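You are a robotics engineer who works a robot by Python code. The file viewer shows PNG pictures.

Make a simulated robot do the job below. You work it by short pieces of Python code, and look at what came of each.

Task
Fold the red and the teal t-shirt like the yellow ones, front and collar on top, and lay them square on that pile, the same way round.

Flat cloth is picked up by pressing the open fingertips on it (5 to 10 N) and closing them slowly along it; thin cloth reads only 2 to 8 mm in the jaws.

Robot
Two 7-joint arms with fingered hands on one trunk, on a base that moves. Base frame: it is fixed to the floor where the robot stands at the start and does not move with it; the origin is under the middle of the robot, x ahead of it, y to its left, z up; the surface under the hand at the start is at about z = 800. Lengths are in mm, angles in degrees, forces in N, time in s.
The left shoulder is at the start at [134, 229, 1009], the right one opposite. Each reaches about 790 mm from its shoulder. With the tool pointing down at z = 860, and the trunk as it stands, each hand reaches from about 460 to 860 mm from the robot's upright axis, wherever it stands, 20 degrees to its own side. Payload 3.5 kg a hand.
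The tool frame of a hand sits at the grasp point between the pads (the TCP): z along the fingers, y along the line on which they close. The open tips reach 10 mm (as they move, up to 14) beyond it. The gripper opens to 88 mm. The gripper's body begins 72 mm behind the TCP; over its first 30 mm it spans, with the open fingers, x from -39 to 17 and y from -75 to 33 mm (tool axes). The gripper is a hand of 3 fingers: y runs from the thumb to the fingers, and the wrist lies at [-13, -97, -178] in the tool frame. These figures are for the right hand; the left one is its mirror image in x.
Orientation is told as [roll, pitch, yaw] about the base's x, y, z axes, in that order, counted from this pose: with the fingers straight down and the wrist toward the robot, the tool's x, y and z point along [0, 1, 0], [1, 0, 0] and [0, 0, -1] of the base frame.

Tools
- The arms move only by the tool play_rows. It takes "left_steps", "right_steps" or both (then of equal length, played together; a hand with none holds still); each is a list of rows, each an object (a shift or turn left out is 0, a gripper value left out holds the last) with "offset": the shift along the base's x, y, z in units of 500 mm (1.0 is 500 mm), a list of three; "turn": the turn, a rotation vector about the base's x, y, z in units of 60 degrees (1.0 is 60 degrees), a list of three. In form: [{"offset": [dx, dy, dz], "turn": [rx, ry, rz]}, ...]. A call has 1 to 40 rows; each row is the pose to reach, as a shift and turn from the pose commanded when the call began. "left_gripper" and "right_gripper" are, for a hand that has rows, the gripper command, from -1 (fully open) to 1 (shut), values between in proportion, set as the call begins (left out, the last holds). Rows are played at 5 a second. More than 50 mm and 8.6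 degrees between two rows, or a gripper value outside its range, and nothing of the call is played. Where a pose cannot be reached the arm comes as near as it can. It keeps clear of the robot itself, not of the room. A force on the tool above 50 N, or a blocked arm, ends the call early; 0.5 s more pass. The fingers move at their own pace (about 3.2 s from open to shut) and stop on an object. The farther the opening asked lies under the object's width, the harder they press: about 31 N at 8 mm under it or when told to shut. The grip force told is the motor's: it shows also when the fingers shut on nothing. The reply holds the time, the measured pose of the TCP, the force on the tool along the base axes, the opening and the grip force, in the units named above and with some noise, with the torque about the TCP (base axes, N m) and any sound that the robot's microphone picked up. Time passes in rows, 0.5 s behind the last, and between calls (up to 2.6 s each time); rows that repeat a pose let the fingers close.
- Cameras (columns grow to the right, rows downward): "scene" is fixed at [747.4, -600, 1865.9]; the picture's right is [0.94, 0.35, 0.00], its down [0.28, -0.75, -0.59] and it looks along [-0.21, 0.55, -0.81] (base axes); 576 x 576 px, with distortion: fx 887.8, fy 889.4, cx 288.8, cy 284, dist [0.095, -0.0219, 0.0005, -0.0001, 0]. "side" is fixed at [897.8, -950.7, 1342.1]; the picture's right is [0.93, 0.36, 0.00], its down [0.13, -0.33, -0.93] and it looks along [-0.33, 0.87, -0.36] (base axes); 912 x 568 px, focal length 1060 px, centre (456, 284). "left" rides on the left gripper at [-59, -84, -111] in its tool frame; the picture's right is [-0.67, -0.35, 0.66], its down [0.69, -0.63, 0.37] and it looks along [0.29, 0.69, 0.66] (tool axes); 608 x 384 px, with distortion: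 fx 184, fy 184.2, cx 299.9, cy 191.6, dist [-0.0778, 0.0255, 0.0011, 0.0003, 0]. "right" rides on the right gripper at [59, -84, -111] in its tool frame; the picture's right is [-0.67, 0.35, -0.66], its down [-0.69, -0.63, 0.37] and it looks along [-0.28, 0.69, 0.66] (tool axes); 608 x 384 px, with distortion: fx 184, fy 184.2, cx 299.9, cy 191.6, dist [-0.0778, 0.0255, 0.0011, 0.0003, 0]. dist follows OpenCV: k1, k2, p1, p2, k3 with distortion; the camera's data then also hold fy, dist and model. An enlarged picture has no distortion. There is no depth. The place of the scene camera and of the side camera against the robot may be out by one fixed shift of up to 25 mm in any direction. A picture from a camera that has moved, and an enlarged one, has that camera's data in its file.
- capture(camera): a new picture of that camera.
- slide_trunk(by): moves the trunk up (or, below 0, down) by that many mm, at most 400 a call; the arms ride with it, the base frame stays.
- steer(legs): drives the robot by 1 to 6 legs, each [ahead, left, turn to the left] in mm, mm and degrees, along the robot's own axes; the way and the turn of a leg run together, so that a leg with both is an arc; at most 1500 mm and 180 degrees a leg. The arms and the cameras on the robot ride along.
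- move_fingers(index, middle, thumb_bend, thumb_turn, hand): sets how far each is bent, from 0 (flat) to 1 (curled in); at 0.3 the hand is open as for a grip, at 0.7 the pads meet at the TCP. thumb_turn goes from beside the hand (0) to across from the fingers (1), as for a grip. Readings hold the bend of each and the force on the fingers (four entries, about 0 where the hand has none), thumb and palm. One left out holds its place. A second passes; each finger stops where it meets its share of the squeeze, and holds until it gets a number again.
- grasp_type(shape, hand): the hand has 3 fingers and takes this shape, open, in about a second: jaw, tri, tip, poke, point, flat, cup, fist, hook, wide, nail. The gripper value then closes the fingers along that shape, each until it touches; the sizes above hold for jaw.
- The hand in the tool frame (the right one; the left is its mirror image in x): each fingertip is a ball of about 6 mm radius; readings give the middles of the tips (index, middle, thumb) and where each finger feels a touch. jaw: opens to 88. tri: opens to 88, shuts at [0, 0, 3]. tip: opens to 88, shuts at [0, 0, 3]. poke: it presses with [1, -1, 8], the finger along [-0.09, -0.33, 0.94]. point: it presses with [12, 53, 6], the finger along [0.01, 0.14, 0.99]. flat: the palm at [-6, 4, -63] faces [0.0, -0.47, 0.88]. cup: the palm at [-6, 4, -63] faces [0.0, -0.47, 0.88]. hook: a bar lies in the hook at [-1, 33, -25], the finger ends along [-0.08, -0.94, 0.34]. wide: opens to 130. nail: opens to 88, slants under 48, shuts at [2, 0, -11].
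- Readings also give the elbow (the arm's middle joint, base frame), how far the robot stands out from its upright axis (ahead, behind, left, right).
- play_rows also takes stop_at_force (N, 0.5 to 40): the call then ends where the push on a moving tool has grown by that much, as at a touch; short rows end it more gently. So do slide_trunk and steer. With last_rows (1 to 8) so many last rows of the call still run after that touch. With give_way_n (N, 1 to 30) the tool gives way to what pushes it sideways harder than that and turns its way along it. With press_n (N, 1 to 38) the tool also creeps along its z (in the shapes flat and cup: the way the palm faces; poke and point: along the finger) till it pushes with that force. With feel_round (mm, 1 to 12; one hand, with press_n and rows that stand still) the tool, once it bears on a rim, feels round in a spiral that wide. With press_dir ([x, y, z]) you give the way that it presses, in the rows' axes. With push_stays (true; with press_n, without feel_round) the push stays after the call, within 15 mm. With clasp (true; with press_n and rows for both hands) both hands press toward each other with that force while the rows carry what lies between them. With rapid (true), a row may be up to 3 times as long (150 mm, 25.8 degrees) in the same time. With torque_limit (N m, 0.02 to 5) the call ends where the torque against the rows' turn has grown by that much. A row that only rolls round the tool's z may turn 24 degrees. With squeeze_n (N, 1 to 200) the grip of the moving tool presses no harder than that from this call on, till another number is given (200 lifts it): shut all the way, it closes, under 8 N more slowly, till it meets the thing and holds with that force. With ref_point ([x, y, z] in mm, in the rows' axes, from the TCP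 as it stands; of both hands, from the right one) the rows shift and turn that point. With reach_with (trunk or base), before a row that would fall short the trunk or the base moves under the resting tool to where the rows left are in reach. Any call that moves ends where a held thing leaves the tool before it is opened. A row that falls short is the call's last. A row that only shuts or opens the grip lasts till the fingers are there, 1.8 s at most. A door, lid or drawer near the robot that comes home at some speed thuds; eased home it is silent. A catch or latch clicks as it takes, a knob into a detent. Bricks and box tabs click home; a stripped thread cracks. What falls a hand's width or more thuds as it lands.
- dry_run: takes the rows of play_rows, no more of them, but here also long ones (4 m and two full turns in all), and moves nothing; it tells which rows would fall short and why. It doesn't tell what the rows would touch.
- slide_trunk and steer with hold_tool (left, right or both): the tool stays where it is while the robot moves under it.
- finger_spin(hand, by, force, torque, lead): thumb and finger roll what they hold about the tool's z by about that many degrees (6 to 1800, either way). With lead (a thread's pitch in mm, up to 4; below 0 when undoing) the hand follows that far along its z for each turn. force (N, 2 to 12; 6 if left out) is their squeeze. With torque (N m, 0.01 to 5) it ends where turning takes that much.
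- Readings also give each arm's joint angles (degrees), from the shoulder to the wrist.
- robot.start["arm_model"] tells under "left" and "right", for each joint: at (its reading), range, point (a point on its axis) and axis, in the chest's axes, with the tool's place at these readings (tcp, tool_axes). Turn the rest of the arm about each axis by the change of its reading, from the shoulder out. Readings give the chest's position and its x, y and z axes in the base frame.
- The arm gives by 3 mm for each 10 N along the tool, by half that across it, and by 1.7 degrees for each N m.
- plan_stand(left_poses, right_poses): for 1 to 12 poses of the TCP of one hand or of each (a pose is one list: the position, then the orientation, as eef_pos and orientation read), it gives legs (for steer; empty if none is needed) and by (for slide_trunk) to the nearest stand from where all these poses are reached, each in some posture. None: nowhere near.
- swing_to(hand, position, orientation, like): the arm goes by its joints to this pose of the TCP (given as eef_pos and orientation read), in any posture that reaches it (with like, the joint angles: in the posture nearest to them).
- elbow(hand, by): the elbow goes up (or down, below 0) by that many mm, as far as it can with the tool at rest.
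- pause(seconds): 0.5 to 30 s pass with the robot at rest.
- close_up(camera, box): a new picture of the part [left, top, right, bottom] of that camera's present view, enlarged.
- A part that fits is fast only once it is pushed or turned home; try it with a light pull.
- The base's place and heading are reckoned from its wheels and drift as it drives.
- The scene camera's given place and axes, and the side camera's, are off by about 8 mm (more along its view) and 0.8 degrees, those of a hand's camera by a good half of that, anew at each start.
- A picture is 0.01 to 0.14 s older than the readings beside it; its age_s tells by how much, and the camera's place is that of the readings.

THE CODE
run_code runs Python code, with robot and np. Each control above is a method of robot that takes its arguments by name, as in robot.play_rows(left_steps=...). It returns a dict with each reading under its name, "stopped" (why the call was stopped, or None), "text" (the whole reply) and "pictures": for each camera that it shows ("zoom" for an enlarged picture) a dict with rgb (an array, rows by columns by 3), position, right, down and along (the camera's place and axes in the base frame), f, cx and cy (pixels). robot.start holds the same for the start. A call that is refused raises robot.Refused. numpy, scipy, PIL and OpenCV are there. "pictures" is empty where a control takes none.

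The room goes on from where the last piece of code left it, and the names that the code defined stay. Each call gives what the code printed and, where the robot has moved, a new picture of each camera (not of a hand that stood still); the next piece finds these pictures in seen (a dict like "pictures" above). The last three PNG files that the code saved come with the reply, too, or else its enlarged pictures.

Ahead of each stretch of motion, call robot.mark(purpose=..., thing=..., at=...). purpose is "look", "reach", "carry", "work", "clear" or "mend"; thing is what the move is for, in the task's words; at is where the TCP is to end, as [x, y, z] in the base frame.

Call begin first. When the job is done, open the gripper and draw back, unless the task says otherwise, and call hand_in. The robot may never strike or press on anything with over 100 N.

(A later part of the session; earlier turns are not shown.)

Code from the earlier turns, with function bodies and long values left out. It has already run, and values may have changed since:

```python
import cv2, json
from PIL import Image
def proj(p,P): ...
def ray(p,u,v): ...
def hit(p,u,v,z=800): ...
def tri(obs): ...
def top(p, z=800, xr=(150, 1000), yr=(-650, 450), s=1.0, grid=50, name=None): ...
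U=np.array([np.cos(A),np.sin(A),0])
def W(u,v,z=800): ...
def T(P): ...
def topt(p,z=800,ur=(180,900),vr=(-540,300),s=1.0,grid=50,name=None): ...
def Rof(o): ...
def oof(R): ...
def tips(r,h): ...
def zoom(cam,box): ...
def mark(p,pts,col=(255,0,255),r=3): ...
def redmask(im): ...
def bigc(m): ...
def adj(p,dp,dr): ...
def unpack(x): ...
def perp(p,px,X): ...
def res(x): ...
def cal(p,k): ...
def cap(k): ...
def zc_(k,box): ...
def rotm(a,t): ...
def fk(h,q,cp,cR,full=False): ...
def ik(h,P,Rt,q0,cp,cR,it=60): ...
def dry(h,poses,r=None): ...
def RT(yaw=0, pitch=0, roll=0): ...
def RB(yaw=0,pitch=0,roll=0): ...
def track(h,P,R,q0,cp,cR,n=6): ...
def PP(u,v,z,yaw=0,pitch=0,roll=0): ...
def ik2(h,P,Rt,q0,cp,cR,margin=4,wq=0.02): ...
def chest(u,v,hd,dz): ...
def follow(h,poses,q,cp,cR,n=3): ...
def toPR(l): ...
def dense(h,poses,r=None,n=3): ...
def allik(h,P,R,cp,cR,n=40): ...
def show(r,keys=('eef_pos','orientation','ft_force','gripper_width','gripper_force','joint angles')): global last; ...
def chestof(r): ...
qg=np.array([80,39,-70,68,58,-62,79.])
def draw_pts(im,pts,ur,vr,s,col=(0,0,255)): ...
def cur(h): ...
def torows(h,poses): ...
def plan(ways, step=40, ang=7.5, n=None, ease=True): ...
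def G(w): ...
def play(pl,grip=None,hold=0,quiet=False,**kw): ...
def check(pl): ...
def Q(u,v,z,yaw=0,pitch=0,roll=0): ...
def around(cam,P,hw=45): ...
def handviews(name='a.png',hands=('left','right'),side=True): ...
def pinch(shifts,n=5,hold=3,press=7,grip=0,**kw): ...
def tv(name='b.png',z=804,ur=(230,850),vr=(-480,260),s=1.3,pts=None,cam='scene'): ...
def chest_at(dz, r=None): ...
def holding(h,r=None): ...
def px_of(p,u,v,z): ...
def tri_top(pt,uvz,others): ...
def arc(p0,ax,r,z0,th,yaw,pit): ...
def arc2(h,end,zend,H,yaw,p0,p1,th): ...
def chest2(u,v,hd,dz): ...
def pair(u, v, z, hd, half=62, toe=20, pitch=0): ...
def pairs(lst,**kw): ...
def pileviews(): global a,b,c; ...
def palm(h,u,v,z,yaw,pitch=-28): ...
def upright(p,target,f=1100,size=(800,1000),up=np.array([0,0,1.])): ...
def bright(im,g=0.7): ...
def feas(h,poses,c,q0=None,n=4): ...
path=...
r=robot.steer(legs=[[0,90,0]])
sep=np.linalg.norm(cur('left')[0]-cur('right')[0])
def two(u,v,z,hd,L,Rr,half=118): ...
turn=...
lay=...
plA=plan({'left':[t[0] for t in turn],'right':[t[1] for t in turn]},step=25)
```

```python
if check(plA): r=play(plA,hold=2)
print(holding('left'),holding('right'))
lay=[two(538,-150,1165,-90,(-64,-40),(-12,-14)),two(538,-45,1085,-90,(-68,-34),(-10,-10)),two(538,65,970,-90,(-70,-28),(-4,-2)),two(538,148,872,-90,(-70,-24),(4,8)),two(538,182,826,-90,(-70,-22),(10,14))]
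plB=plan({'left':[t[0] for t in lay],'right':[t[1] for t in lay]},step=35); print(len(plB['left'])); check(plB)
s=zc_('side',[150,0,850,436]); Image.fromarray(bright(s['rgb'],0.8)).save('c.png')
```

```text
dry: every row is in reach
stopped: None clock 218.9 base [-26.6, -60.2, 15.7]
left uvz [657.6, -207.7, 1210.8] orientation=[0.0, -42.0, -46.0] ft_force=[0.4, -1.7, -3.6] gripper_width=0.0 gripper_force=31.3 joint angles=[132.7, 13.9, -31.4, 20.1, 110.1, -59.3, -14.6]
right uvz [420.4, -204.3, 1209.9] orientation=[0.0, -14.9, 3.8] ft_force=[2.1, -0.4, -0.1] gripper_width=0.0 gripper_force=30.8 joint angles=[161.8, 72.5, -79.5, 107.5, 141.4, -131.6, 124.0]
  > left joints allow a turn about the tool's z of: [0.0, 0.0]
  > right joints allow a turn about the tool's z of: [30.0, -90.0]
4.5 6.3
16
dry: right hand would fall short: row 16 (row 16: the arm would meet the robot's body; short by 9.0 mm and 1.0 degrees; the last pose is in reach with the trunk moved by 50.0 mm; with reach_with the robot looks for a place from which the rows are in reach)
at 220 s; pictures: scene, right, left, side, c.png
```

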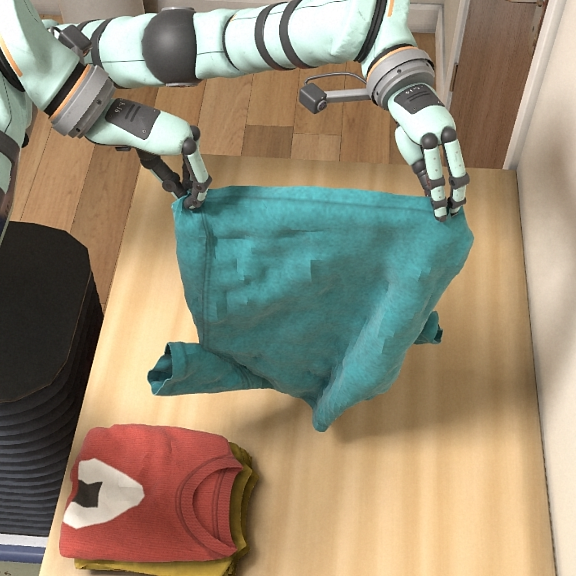

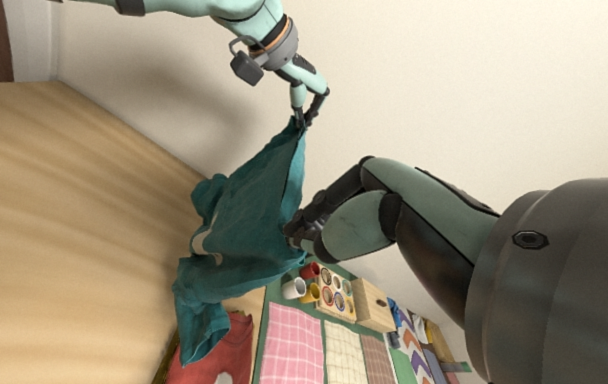

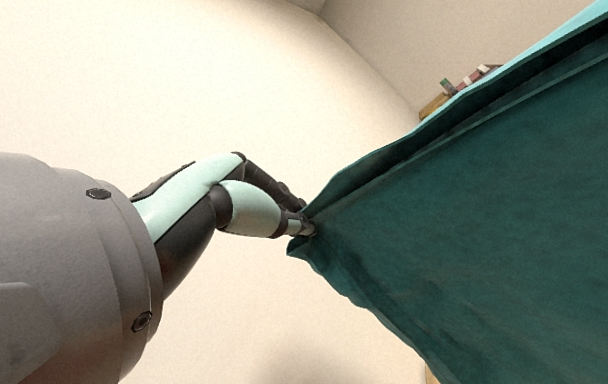

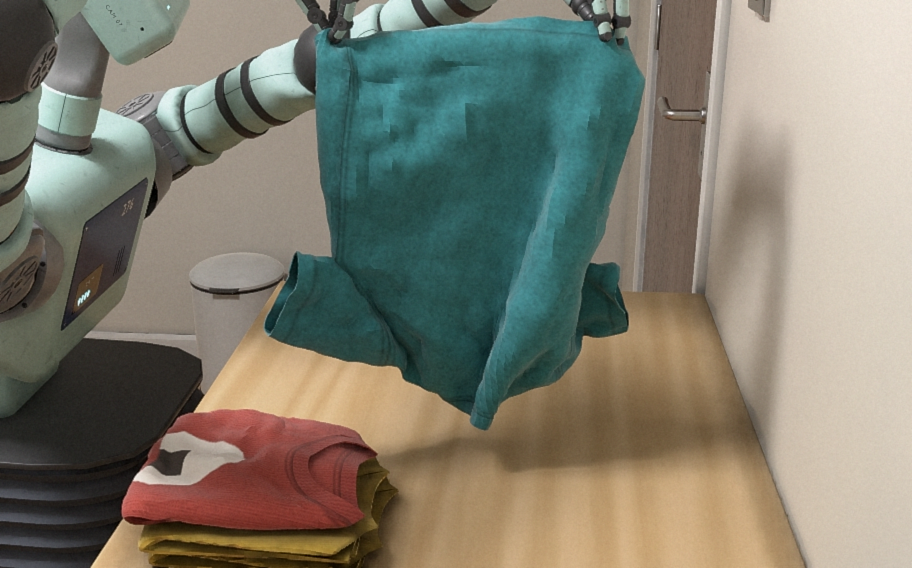

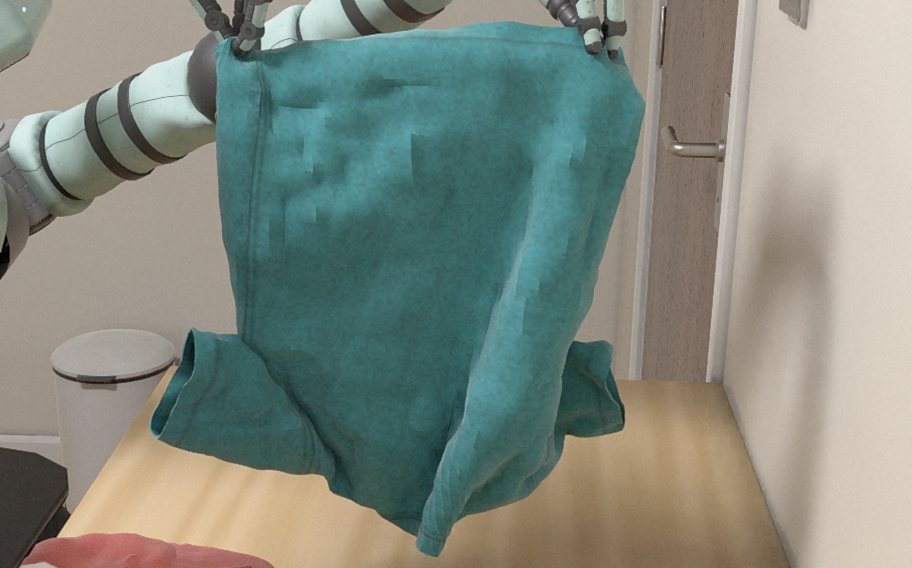

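```python
lay=[two(540,-155,1168,-90,(-64,-40),(-12,-14)),two(541,-55,1088,-90,(-68,-34),(-10,-10)),two(542,55,972,-90,(-70,-28),(-4,-2)),two(542,138,872,-90,(-70,-24),(6,8)),two(542,172,826,-90,(-70,-22),(16,12))]
plB=plan({'left':[t[0] for t in lay],'right':[t[1] for t in lay]},step=35); print(len(plB['left']))
if check(plB): r=play(plB)
print(holding('left'),holding('right'))
tv()
s=zc_('side',[250,220,750,531]); Image.fromarray(bright(s['rgb'],0.8)).save('c.png')
```

```text
16
dry: every row is in reach
stopped: None clock 224.6 base [-26.6, -60.2, 15.7]
left uvz [658.6, 174.6, 826.2] orientation=[0.1, -22.3, -54.6] ft_force=[-0.6, -2.3, -1.7] gripper_width=0.0 gripper_force=30.9 joint angles=[72.2, 49.5, -22.9, 58.5, 132.0, -86.3, -37.4]
right uvz [423.8, 172.1, 826.7] orientation=[-0.1, 11.9, 31.7] ft_force=[1.3, -0.3, 0.4] gripper_width=0.0 gripper_force=31.3 joint angles=[121.1, 4.5, -79.2, 74.9, 102.5, -96.4, 111.7]
  > left joints allow a turn about the tool's z of: [20.0, -160.0]
  > right joints allow a turn about the tool's z of: [0.0, -100.0]
4.5 5.5
at 225 s; pictures: scene, right, left, side, b.png, c.png
```

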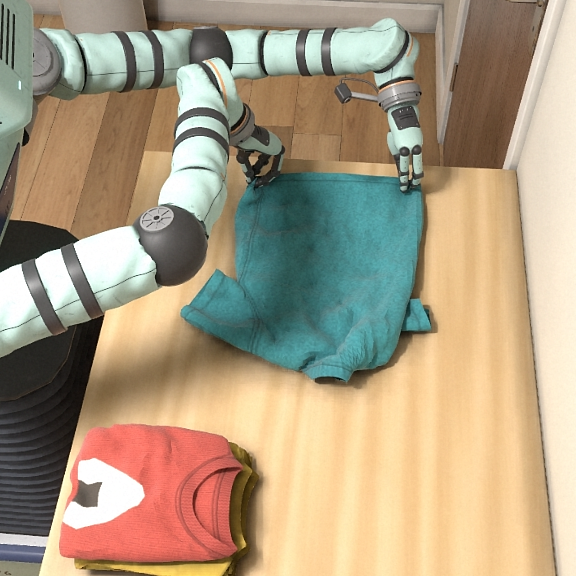

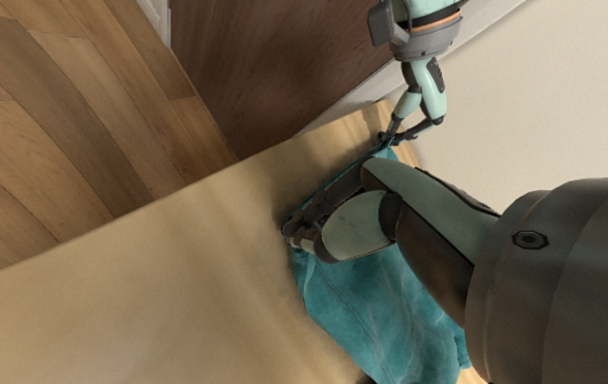

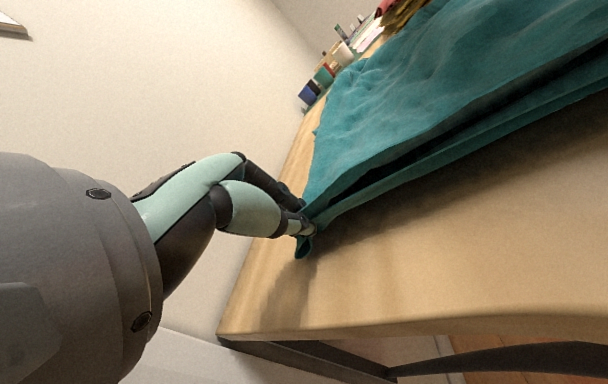

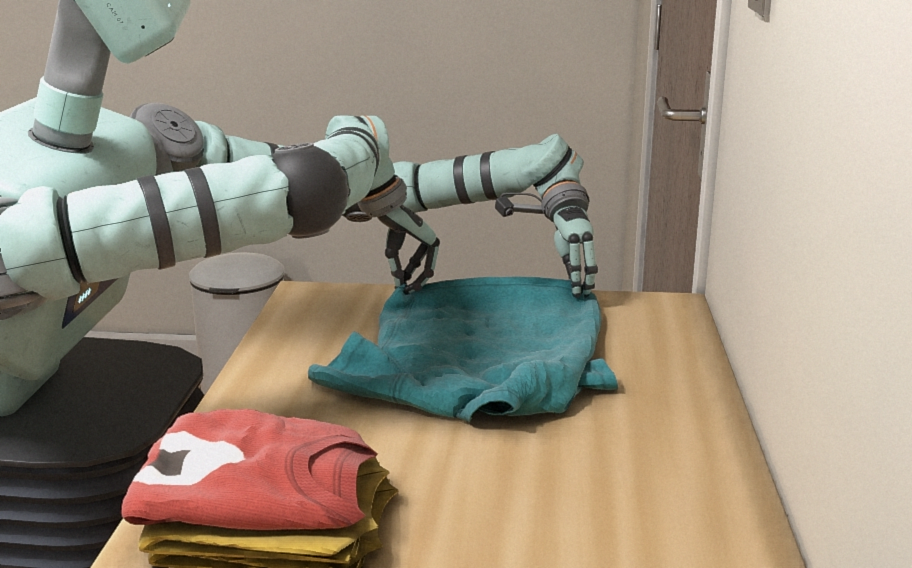

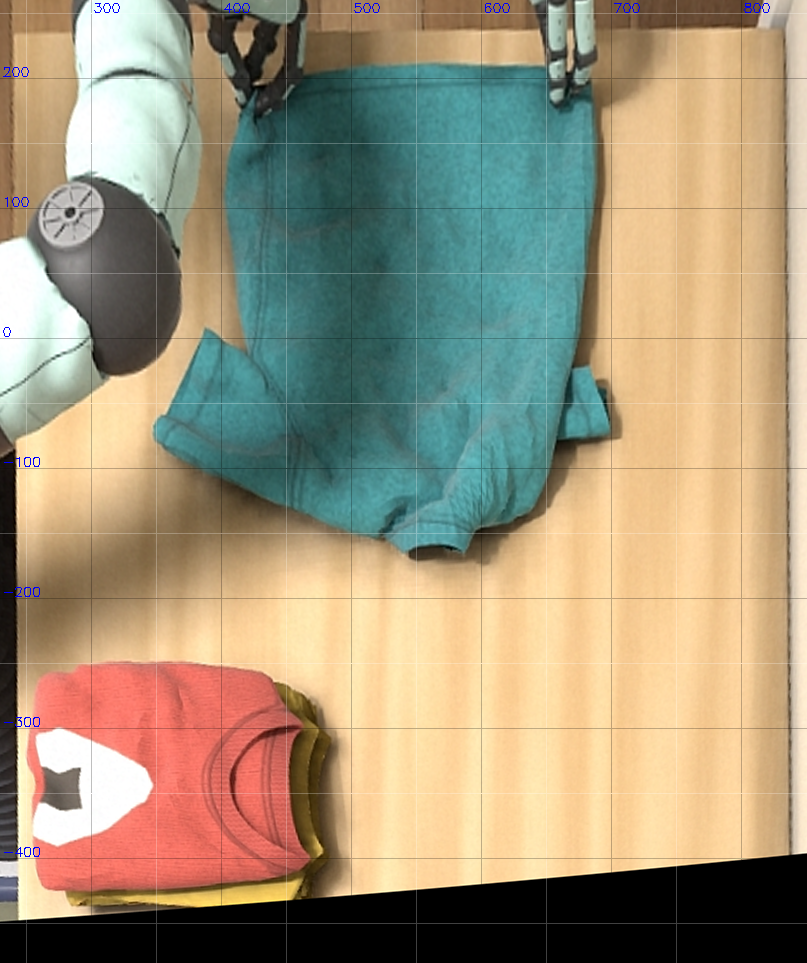

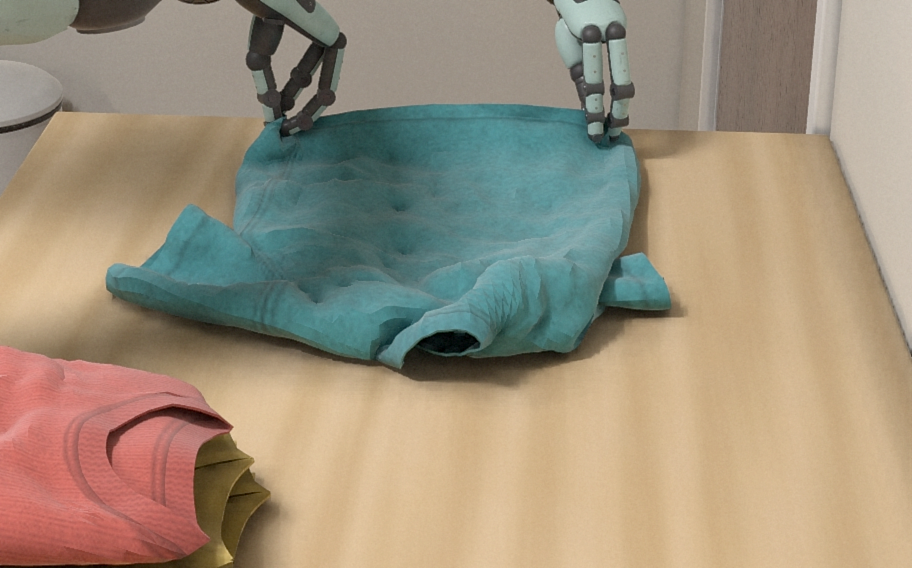

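```python
r=play({'left':[Q(660,176,821,-70,-18),Q(661,177,817,-70,-14)],'right':[Q(423,172,821,16,11),Q(422,172,817,16,10)]})
robot.mark(purpose='clear',thing='teal t-shirt, hem',at=W(660,100,930).tolist())
pl={'left':[Q(661,177,817,-70,-13),Q(662,179,818,-70,-11),Q(663,183,820,-70,-8),Q(664,188,825,-70,-6),Q(665,190,840,-68,-5),Q(664,180,870,-62,-5),Q(662,150,905,-55,-5),Q(660,110,930,-48,-5),Q(660,70,945,-41,-5)],
    'right':[Q(422,172,817,16,9),Q(421,173,818,16,8),Q(419,174,820,16,8),Q(417,174,825,17,8),Q(417,170,840,18,8),Q(420,150,870,20,8),Q(424,115,900,23,8),Q(428,72,925,27,8),Q(430,28,945,31,8)]}
if check(pl): r=play(pl,{'left':30,'right':30})
tv()
s=zc_('side',[250,220,750,531]); Image.fromarray(bright(s['rgb'],0.8)).save('c.png')
```

```text
stopped: None clock 225.4 base [-26.6, -60.2, 15.7]
left uvz [660.6, 177.3, 817.0] orientation=[-0.1, -13.9, -54.5] ft_force=[-1.3, -0.9, -1.0] gripper_width=0.0 gripper_force=30.7 joint angles=[76.2, 49.4, -27.8, 56.6, 128.0, -89.3, -33.1]
right uvz [421.7, 171.7, 816.8] orientation=[-0.1, 10.1, 31.5] ft_force=[1.2, 1.0, 1.0] gripper_width=0.0 gripper_force=30.5 joint angles=[120.5, 4.6, -80.6, 77.0, 99.5, -95.4, 114.0]
  > left joints allow a turn about the tool's z of: [20.0, -160.0]
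  > right joints allow a turn about the tool's z of: [0.0, -110.0]
dry: every row is in reach
stopped: None clock 228.0 base [-26.6, -60.2, 15.7]
left uvz [660.0, 68.3, 945.1] orientation=[-0.1, -4.8, -25.1] ft_force=[0.3, 0.8, 0.3] gripper_width=28.6 gripper_force=0.1 joint angles=[97.6, 51.7, -46.4, 76.4, 104.7, -83.3, 27.5]
right uvz [430.2, 26.9, 945.1] orientation=[0.4, 7.8, 46.6] ft_force=[1.1, 2.1, 0.0] gripper_width=31.4 gripper_force=0.0 joint angles=[122.0, 37.6, -68.0, 106.9, 112.5, -99.9, 98.4]
  > left joints allow a turn about the tool's z of: [50.0, -130.0]
  > right joints allow a turn about the tool's z of: [80.0, -100.0]
at 228 s; pictures: scene, right, left, side, b.png, c.png
```

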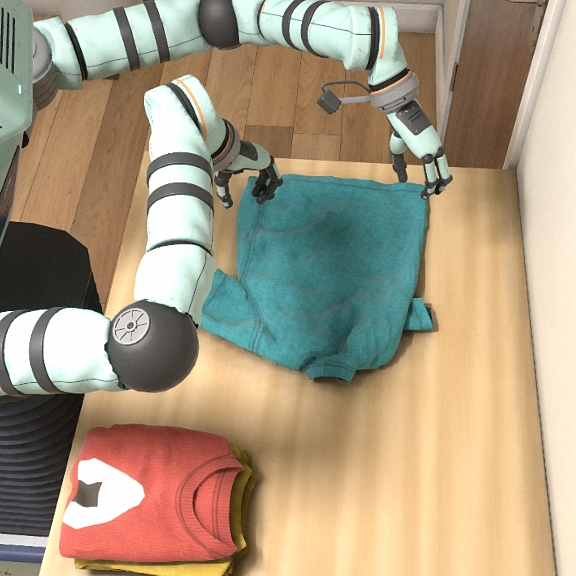

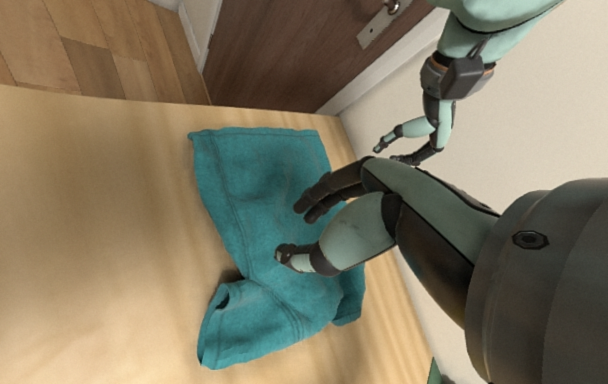

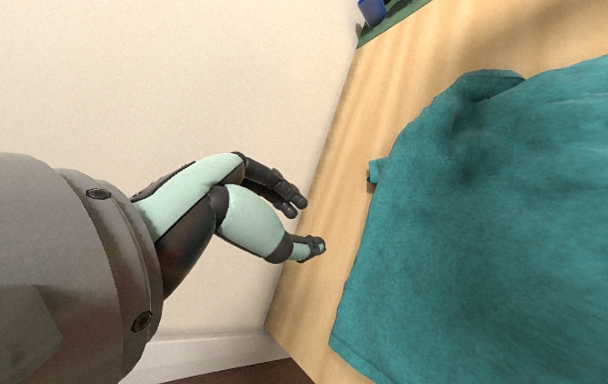

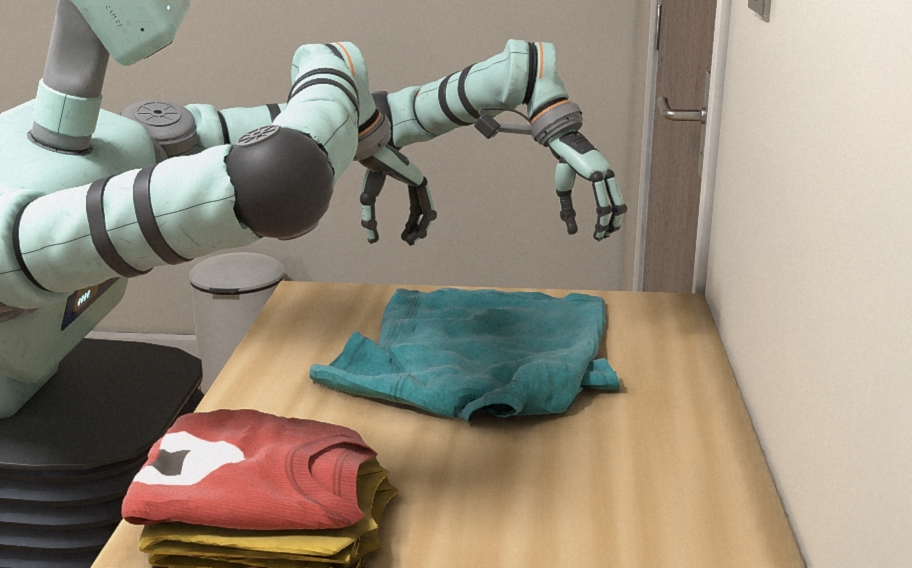

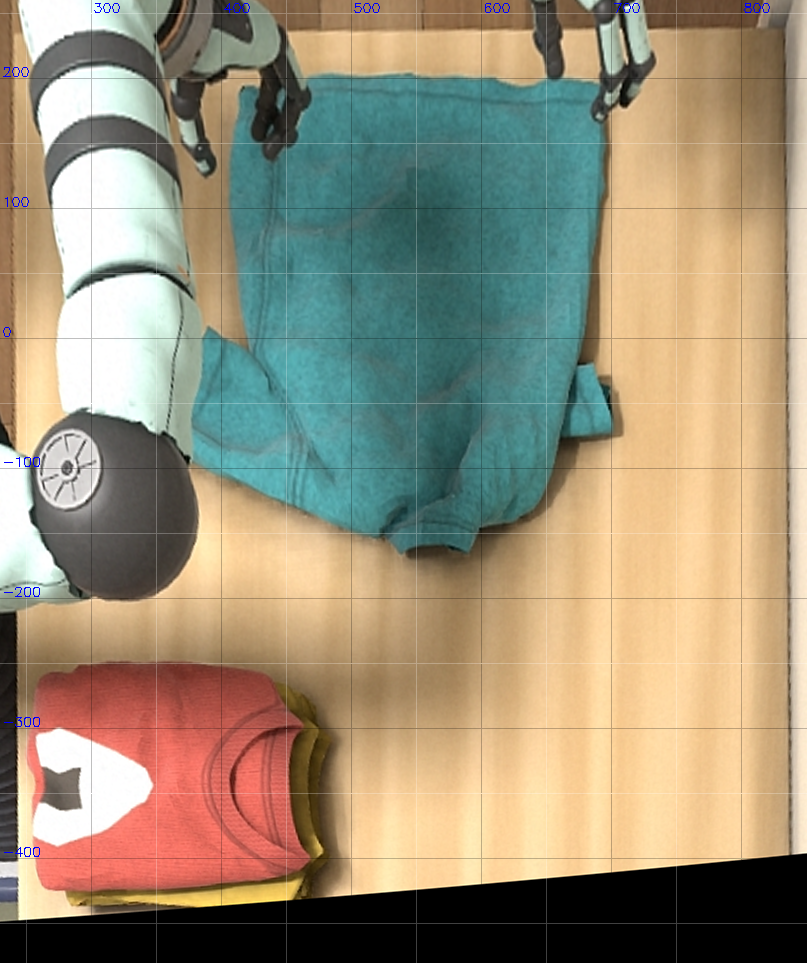

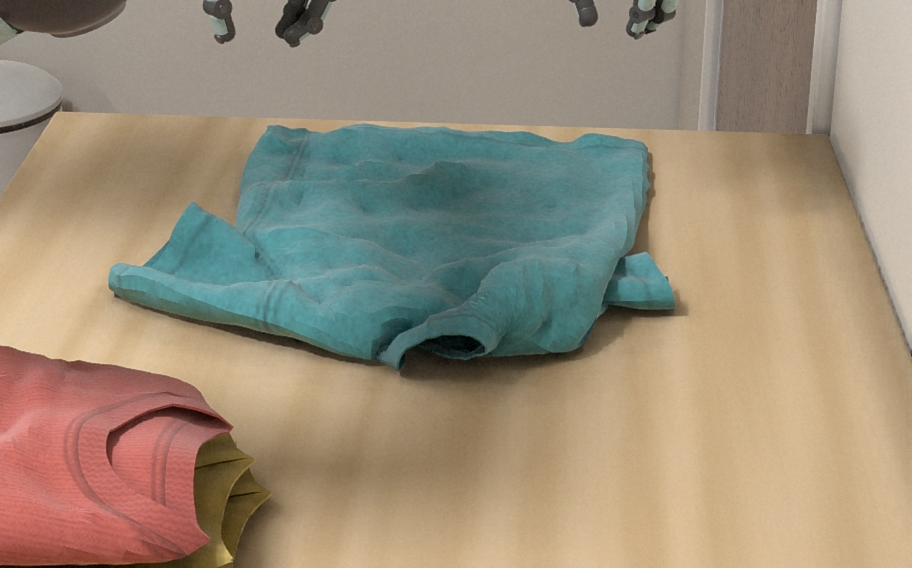

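```python
fa=around('side',W(680,-50,812),30); fb=around('scene',W(680,-50,812),35); fc=around('left',W(685,-48,812),25)
na=around('side',W(380,-45,815),40); nc=around('right',W(375,-45,815),60)
Image.fromarray(bright(np.vstack([np.hstack([cv2.resize(fa['rgb'],(616,384)),fc['rgb']]),np.hstack([cv2.resize(na['rgb'],(616,384)),nc['rgb']])]),0.8)).save('a.png')
i1=topt(fb,z=810,ur=(620,740),vr=(-110,10),s=5,grid=10); i2=topt(nc,z=812,ur=(320,440),vr=(-110,10),s=5,grid=10)
Image.fromarray(np.hstack([i1,i2])).save('b.png')
```

```text
at 228 s; pictures: a.png, b.png
```

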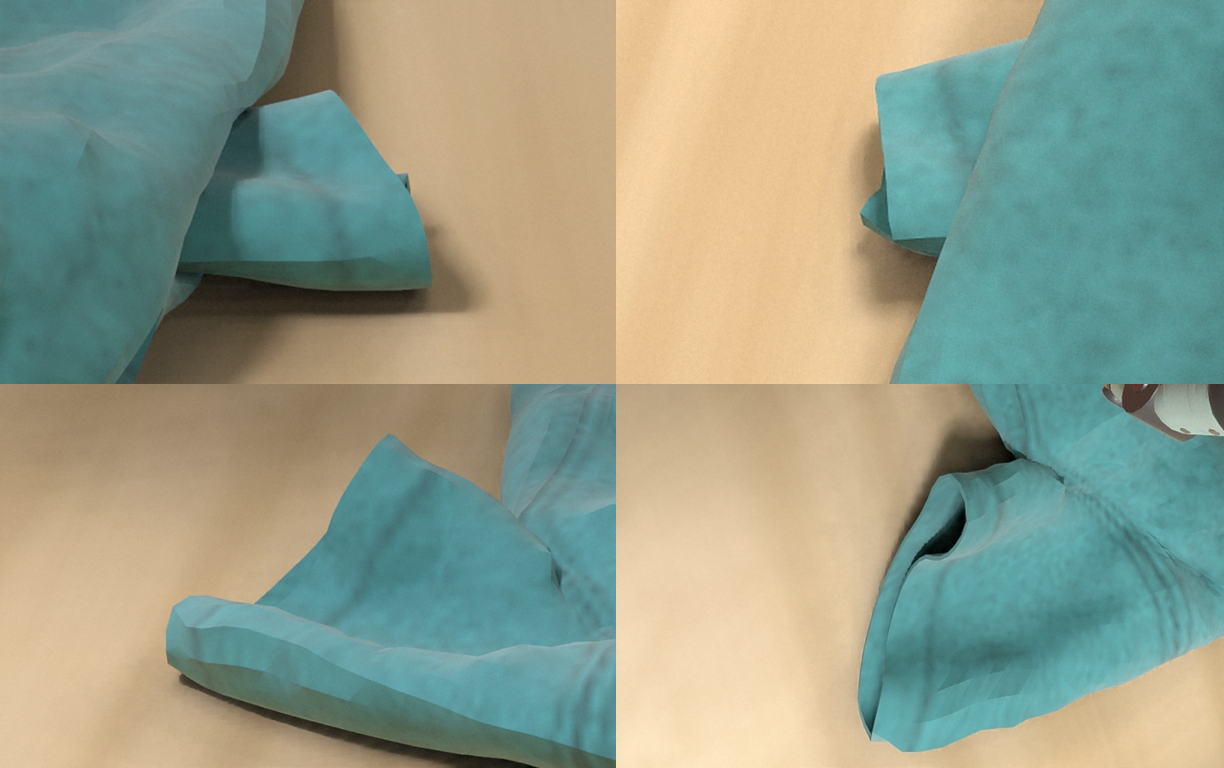

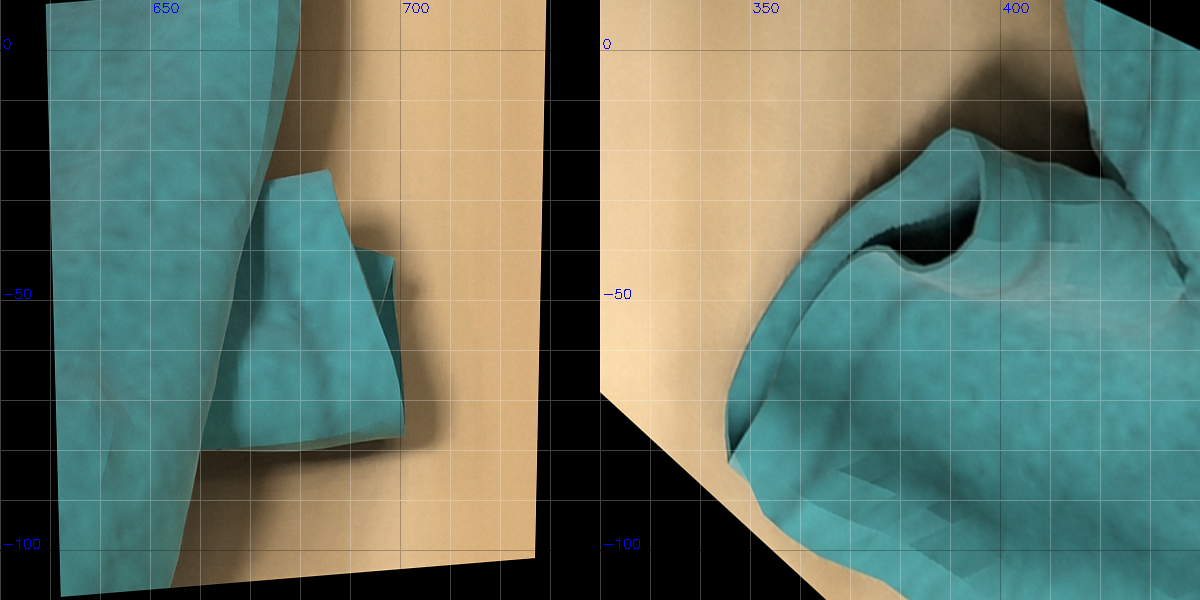

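```python
robot.mark(purpose='reach',thing='teal t-shirt, near shoulder and far cuff',at=W(685,-64,812).tolist())
appr={'left':[Q(600,115,960,-42,-3),Q(500,40,950,-48,0),Q(450,-90,890,-55,0),Q(446,-108,850,-55,0),Q(446,-108,818,-55,0)],
      'right':[Q(490,-120,960,35,3),Q(620,-130,930,25,0),Q(680,-72,885,14,0),Q(685,-64,850,12,0),Q(685,-64,818,12,0)]}
pl=plan(appr)
full={'left':pl['left']+[Q(446,-108,811,-55)]*4,'right':pl['right']+[Q(685,-64,811,12),Q(700,-68,828,12,-8),Q(735,-78,830,12,-18),Q(765,-85,830,12,-25)]}
if check(full):
    r=play(pl,{'left':14,'right':26})
    r=play({h:[cur(h)]*6 for h in('left','right')},press_n=8)
    for h in('left','right'): print([T(t).round(1) for t in tips(r,h)])
    handviews()
```

```text
dry: every row is in reach
stopped: None clock 232.4 base [-26.6, -60.2, 15.7]
left uvz [446.5, -105.9, 817.2] orientation=[-0.1, 0.0, -39.4] ft_force=[-0.5, -0.3, -0.1] gripper_width=15.1 gripper_force=0.1 joint angles=[92.5, 39.4, -62.9, 114.6, 83.6, -82.2, 64.1]
right uvz [685.3, -62.9, 817.6] orientation=[-0.1, 0.2, 27.9] ft_force=[-1.4, -0.3, 1.5] gripper_width=26.6 gripper_force=0.2 joint angles=[100.2, 31.1, -64.7, 64.2, 78.8, -78.8, 67.7]
  > left joints allow a turn about the tool's z of: [70.0, -100.0]
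  > right joints allow a turn about the tool's z of: [60.0, -60.0]
stopped: None clock 234.2 base [-26.6, -60.2, 15.7]
left uvz [446.3, -106.2, 811.6] orientation=[0.0, 0.0, -39.4] ft_force=[-0.3, 0.8, 8.7] gripper_width=13.4 gripper_force=0.0 joint angles=[91.7, 39.0, -63.3, 114.1, 82.6, -81.7, 63.6]
right uvz [685.2, -62.8, 812.1] orientation=[-0.1, 0.3, 27.8] ft_force=[-1.6, -2.1, 7.7] gripper_width=24.9 gripper_force=0.1 joint angles=[99.7, 30.5, -64.8, 63.3, 78.3, -78.0, 67.1]
  > left joints allow a turn about the tool's z of: [70.0, -90.0]
  > right joints allow a turn about the tool's z of: [60.0, -60.0]
[array([ 448.4, -120.6,  808.6]), array([ 461.3, -111.6,  808.3]), array([438.4, -95.6, 808.4])]
[array([702.9, -54. , 808.9]), array([705.4, -67.1, 809.3]), array([665.2, -66.9, 809.6])]
at 235 s; pictures: scene, right, left, side, a.png
```

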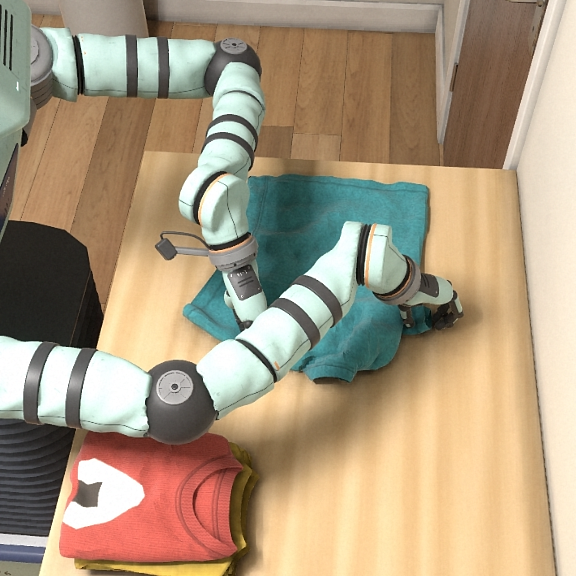

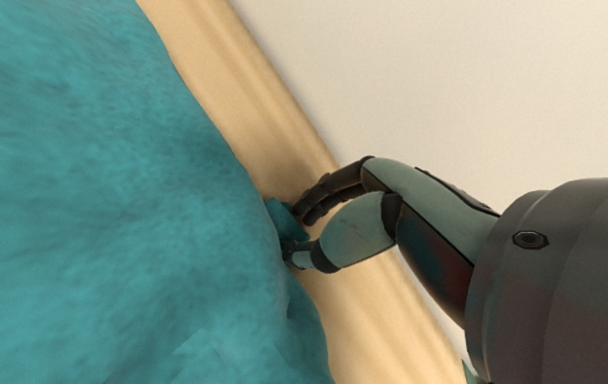

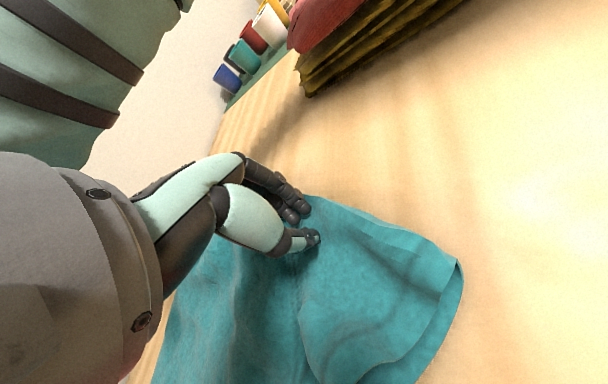

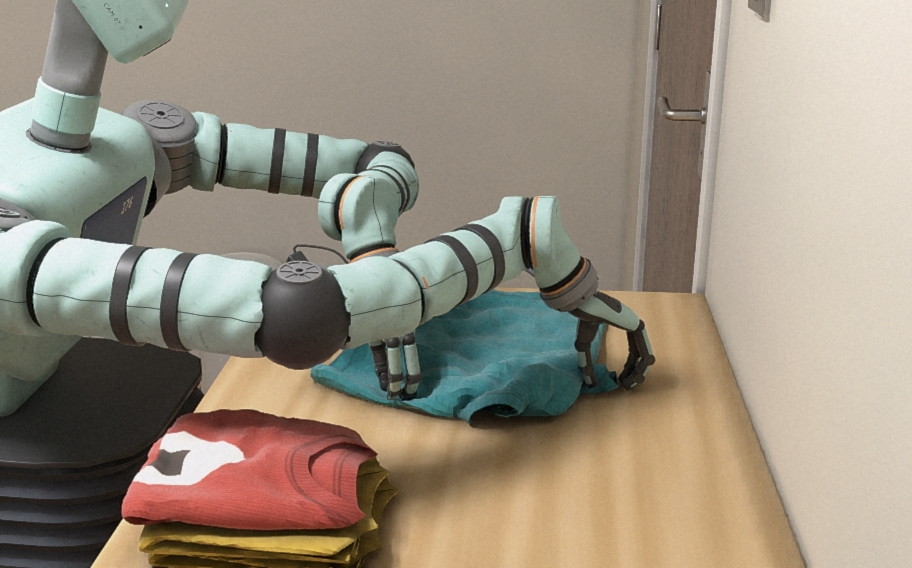

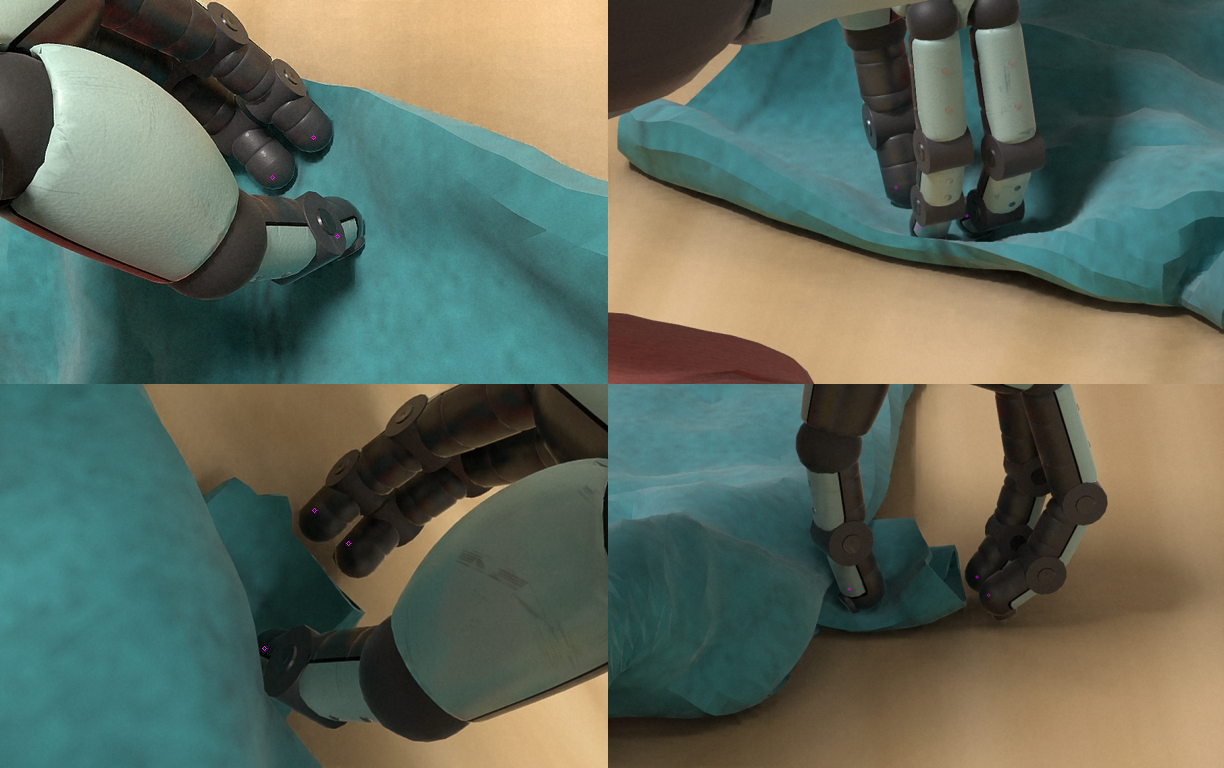

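```python
r=pinch({'right':-8*U},n=5,hold=3,press=8); print(holding('right'))
if holding('right')>5.5:
    robot.mark(purpose='work',thing='teal t-shirt, draw the far sleeve out',at=W(755,-85,832).tolist())
    pl=plan({'right':[Q(690,-66,826,12,-6),Q(722,-76,834,10,-16),Q(752,-84,834,8,-24)]},step=12,ang=4)
    if check(pl): r=play(pl,stop_at_force=6)
print(holding('right'))
tv(); s=zc_('side',[300,250,720,512]); Image.fromarray(bright(s['rgb'],0.8)).save('c.png')
```

```text
stopped: None clock 236.8 base [-26.6, -60.2, 15.7]
left uvz [446.3, -106.6, 810.0] orientation=[0.0, 0.0, -39.4] ft_force=[0.3, -0.4, 3.3] gripper_width=14.8 gripper_force=6.0 joint angles=[91.5, 39.0, -63.3, 114.2, 82.4, -81.6, 63.6]
right uvz [676.9, -63.1, 811.9] orientation=[-0.1, 0.2, 27.9] ft_force=[-2.1, -1.5, 7.7] gripper_width=0.0 gripper_force=31.3 joint angles=[99.2, 31.9, -64.9, 66.8, 78.0, -79.2, 69.6]
  > right joints allow a turn about the tool's z of: [60.0, -60.0]
right [0.1, 0.1, 0.1, 0.0, 0.0, 0.0] [[4.1, 3.1, 4.2], [-11.1, 1.0, 4.7], [-0.1, -6.7, 2.9]]
8.8
dry: every row is in reach
stopped: None clock 241.2 base [-26.6, -60.2, 15.7]
left uvz [446.5, -106.6, 811.1] orientation=[-0.1, -0.1, -39.4] ft_force=[-0.4, -0.1, 6.5] gripper_width=10.1 gripper_force=1.1 joint angles=[91.7, 39.0, -63.3, 114.3, 82.5, -81.7, 63.7]
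right uvz [751.8, -84.1, 830.7] orientation=[-0.2, -24.3, 23.7] ft_force=[-1.0, 0.2, 2.4] gripper_width=0.0 gripper_force=31.5 joint angles=[94.8, 33.0, -64.9, 66.0, 43.8, -59.6, 78.5]
  > right joints allow a turn about the tool's z of: [60.0, -30.0]
8.8
at 242 s; pictures: scene, right, left, side, b.png, c.png
```

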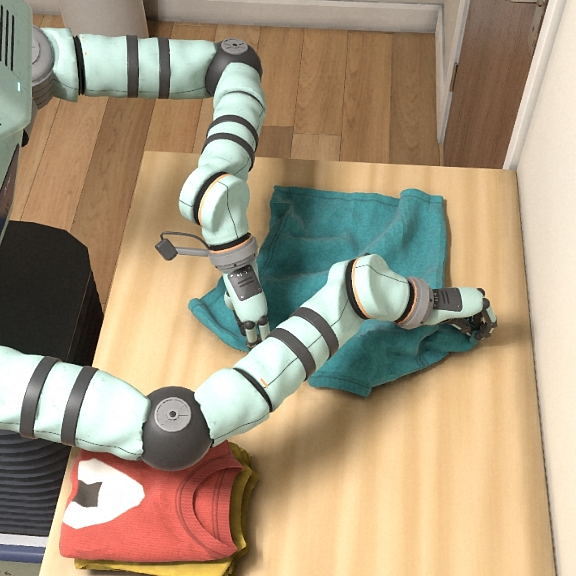

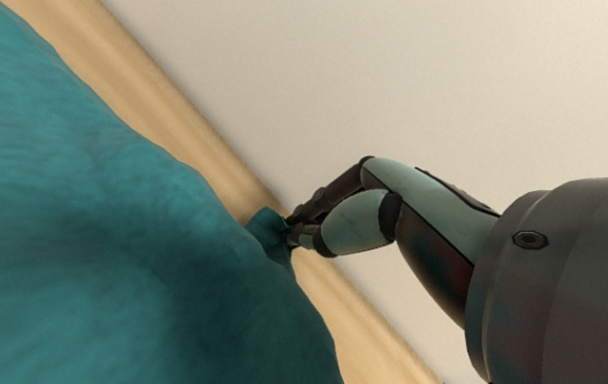

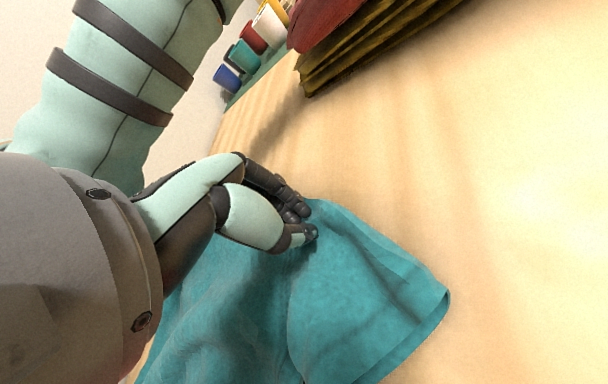

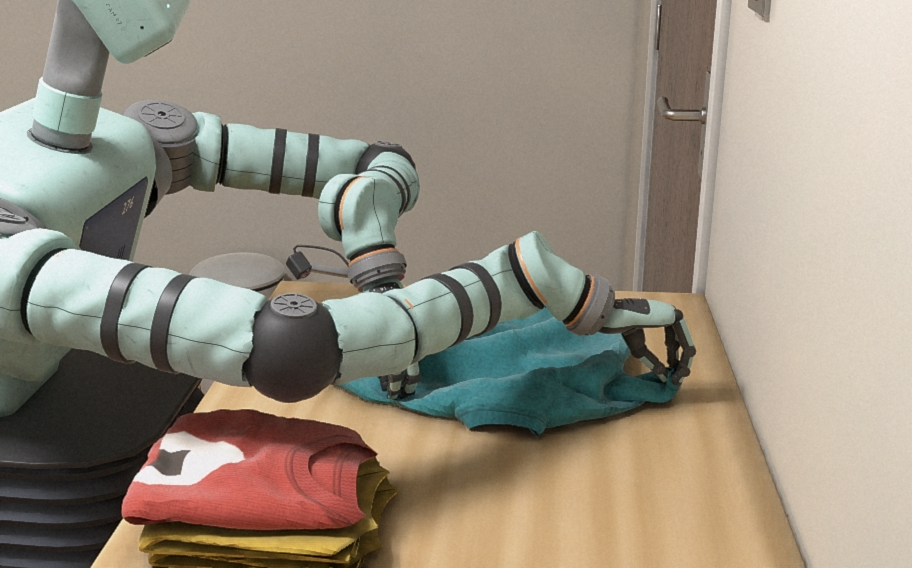

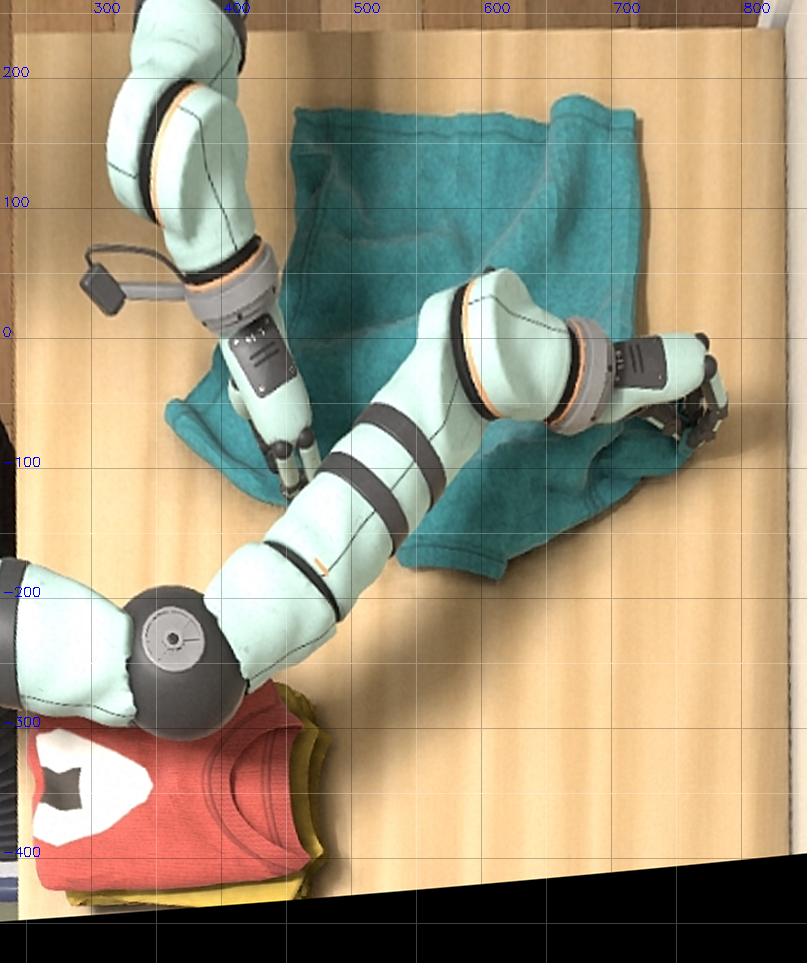

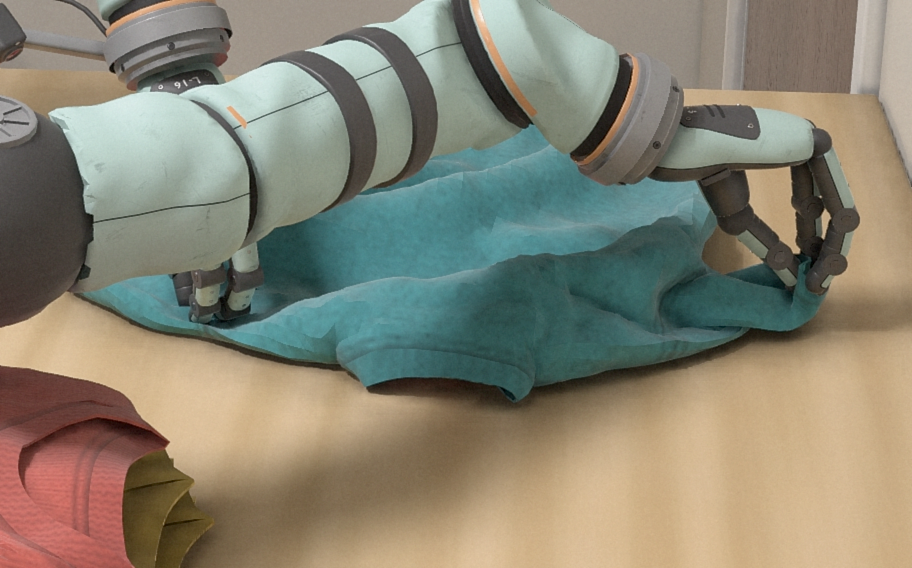

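```python
fa=around('side',W(700,-100,815),50); fb=around('scene',W(690,-110,815),65); fc=around('right',W(720,-85,820),110)
Image.fromarray(bright(fa['rgb'],0.8)).save('a.png'); Image.fromarray(bright(cv2.resize(fb['rgb'],None,fx=1.4,fy=1.4,interpolation=cv2.INTER_CUBIC),0.8)).save('b.png'); Image.fromarray(bright(cv2.resize(fc['rgb'],None,fx=1.5,fy=1.5,interpolation=cv2.INTER_CUBIC),0.6)).save('c.png')
```

```text
at 242 s; pictures: a.png, b.png, c.png
```

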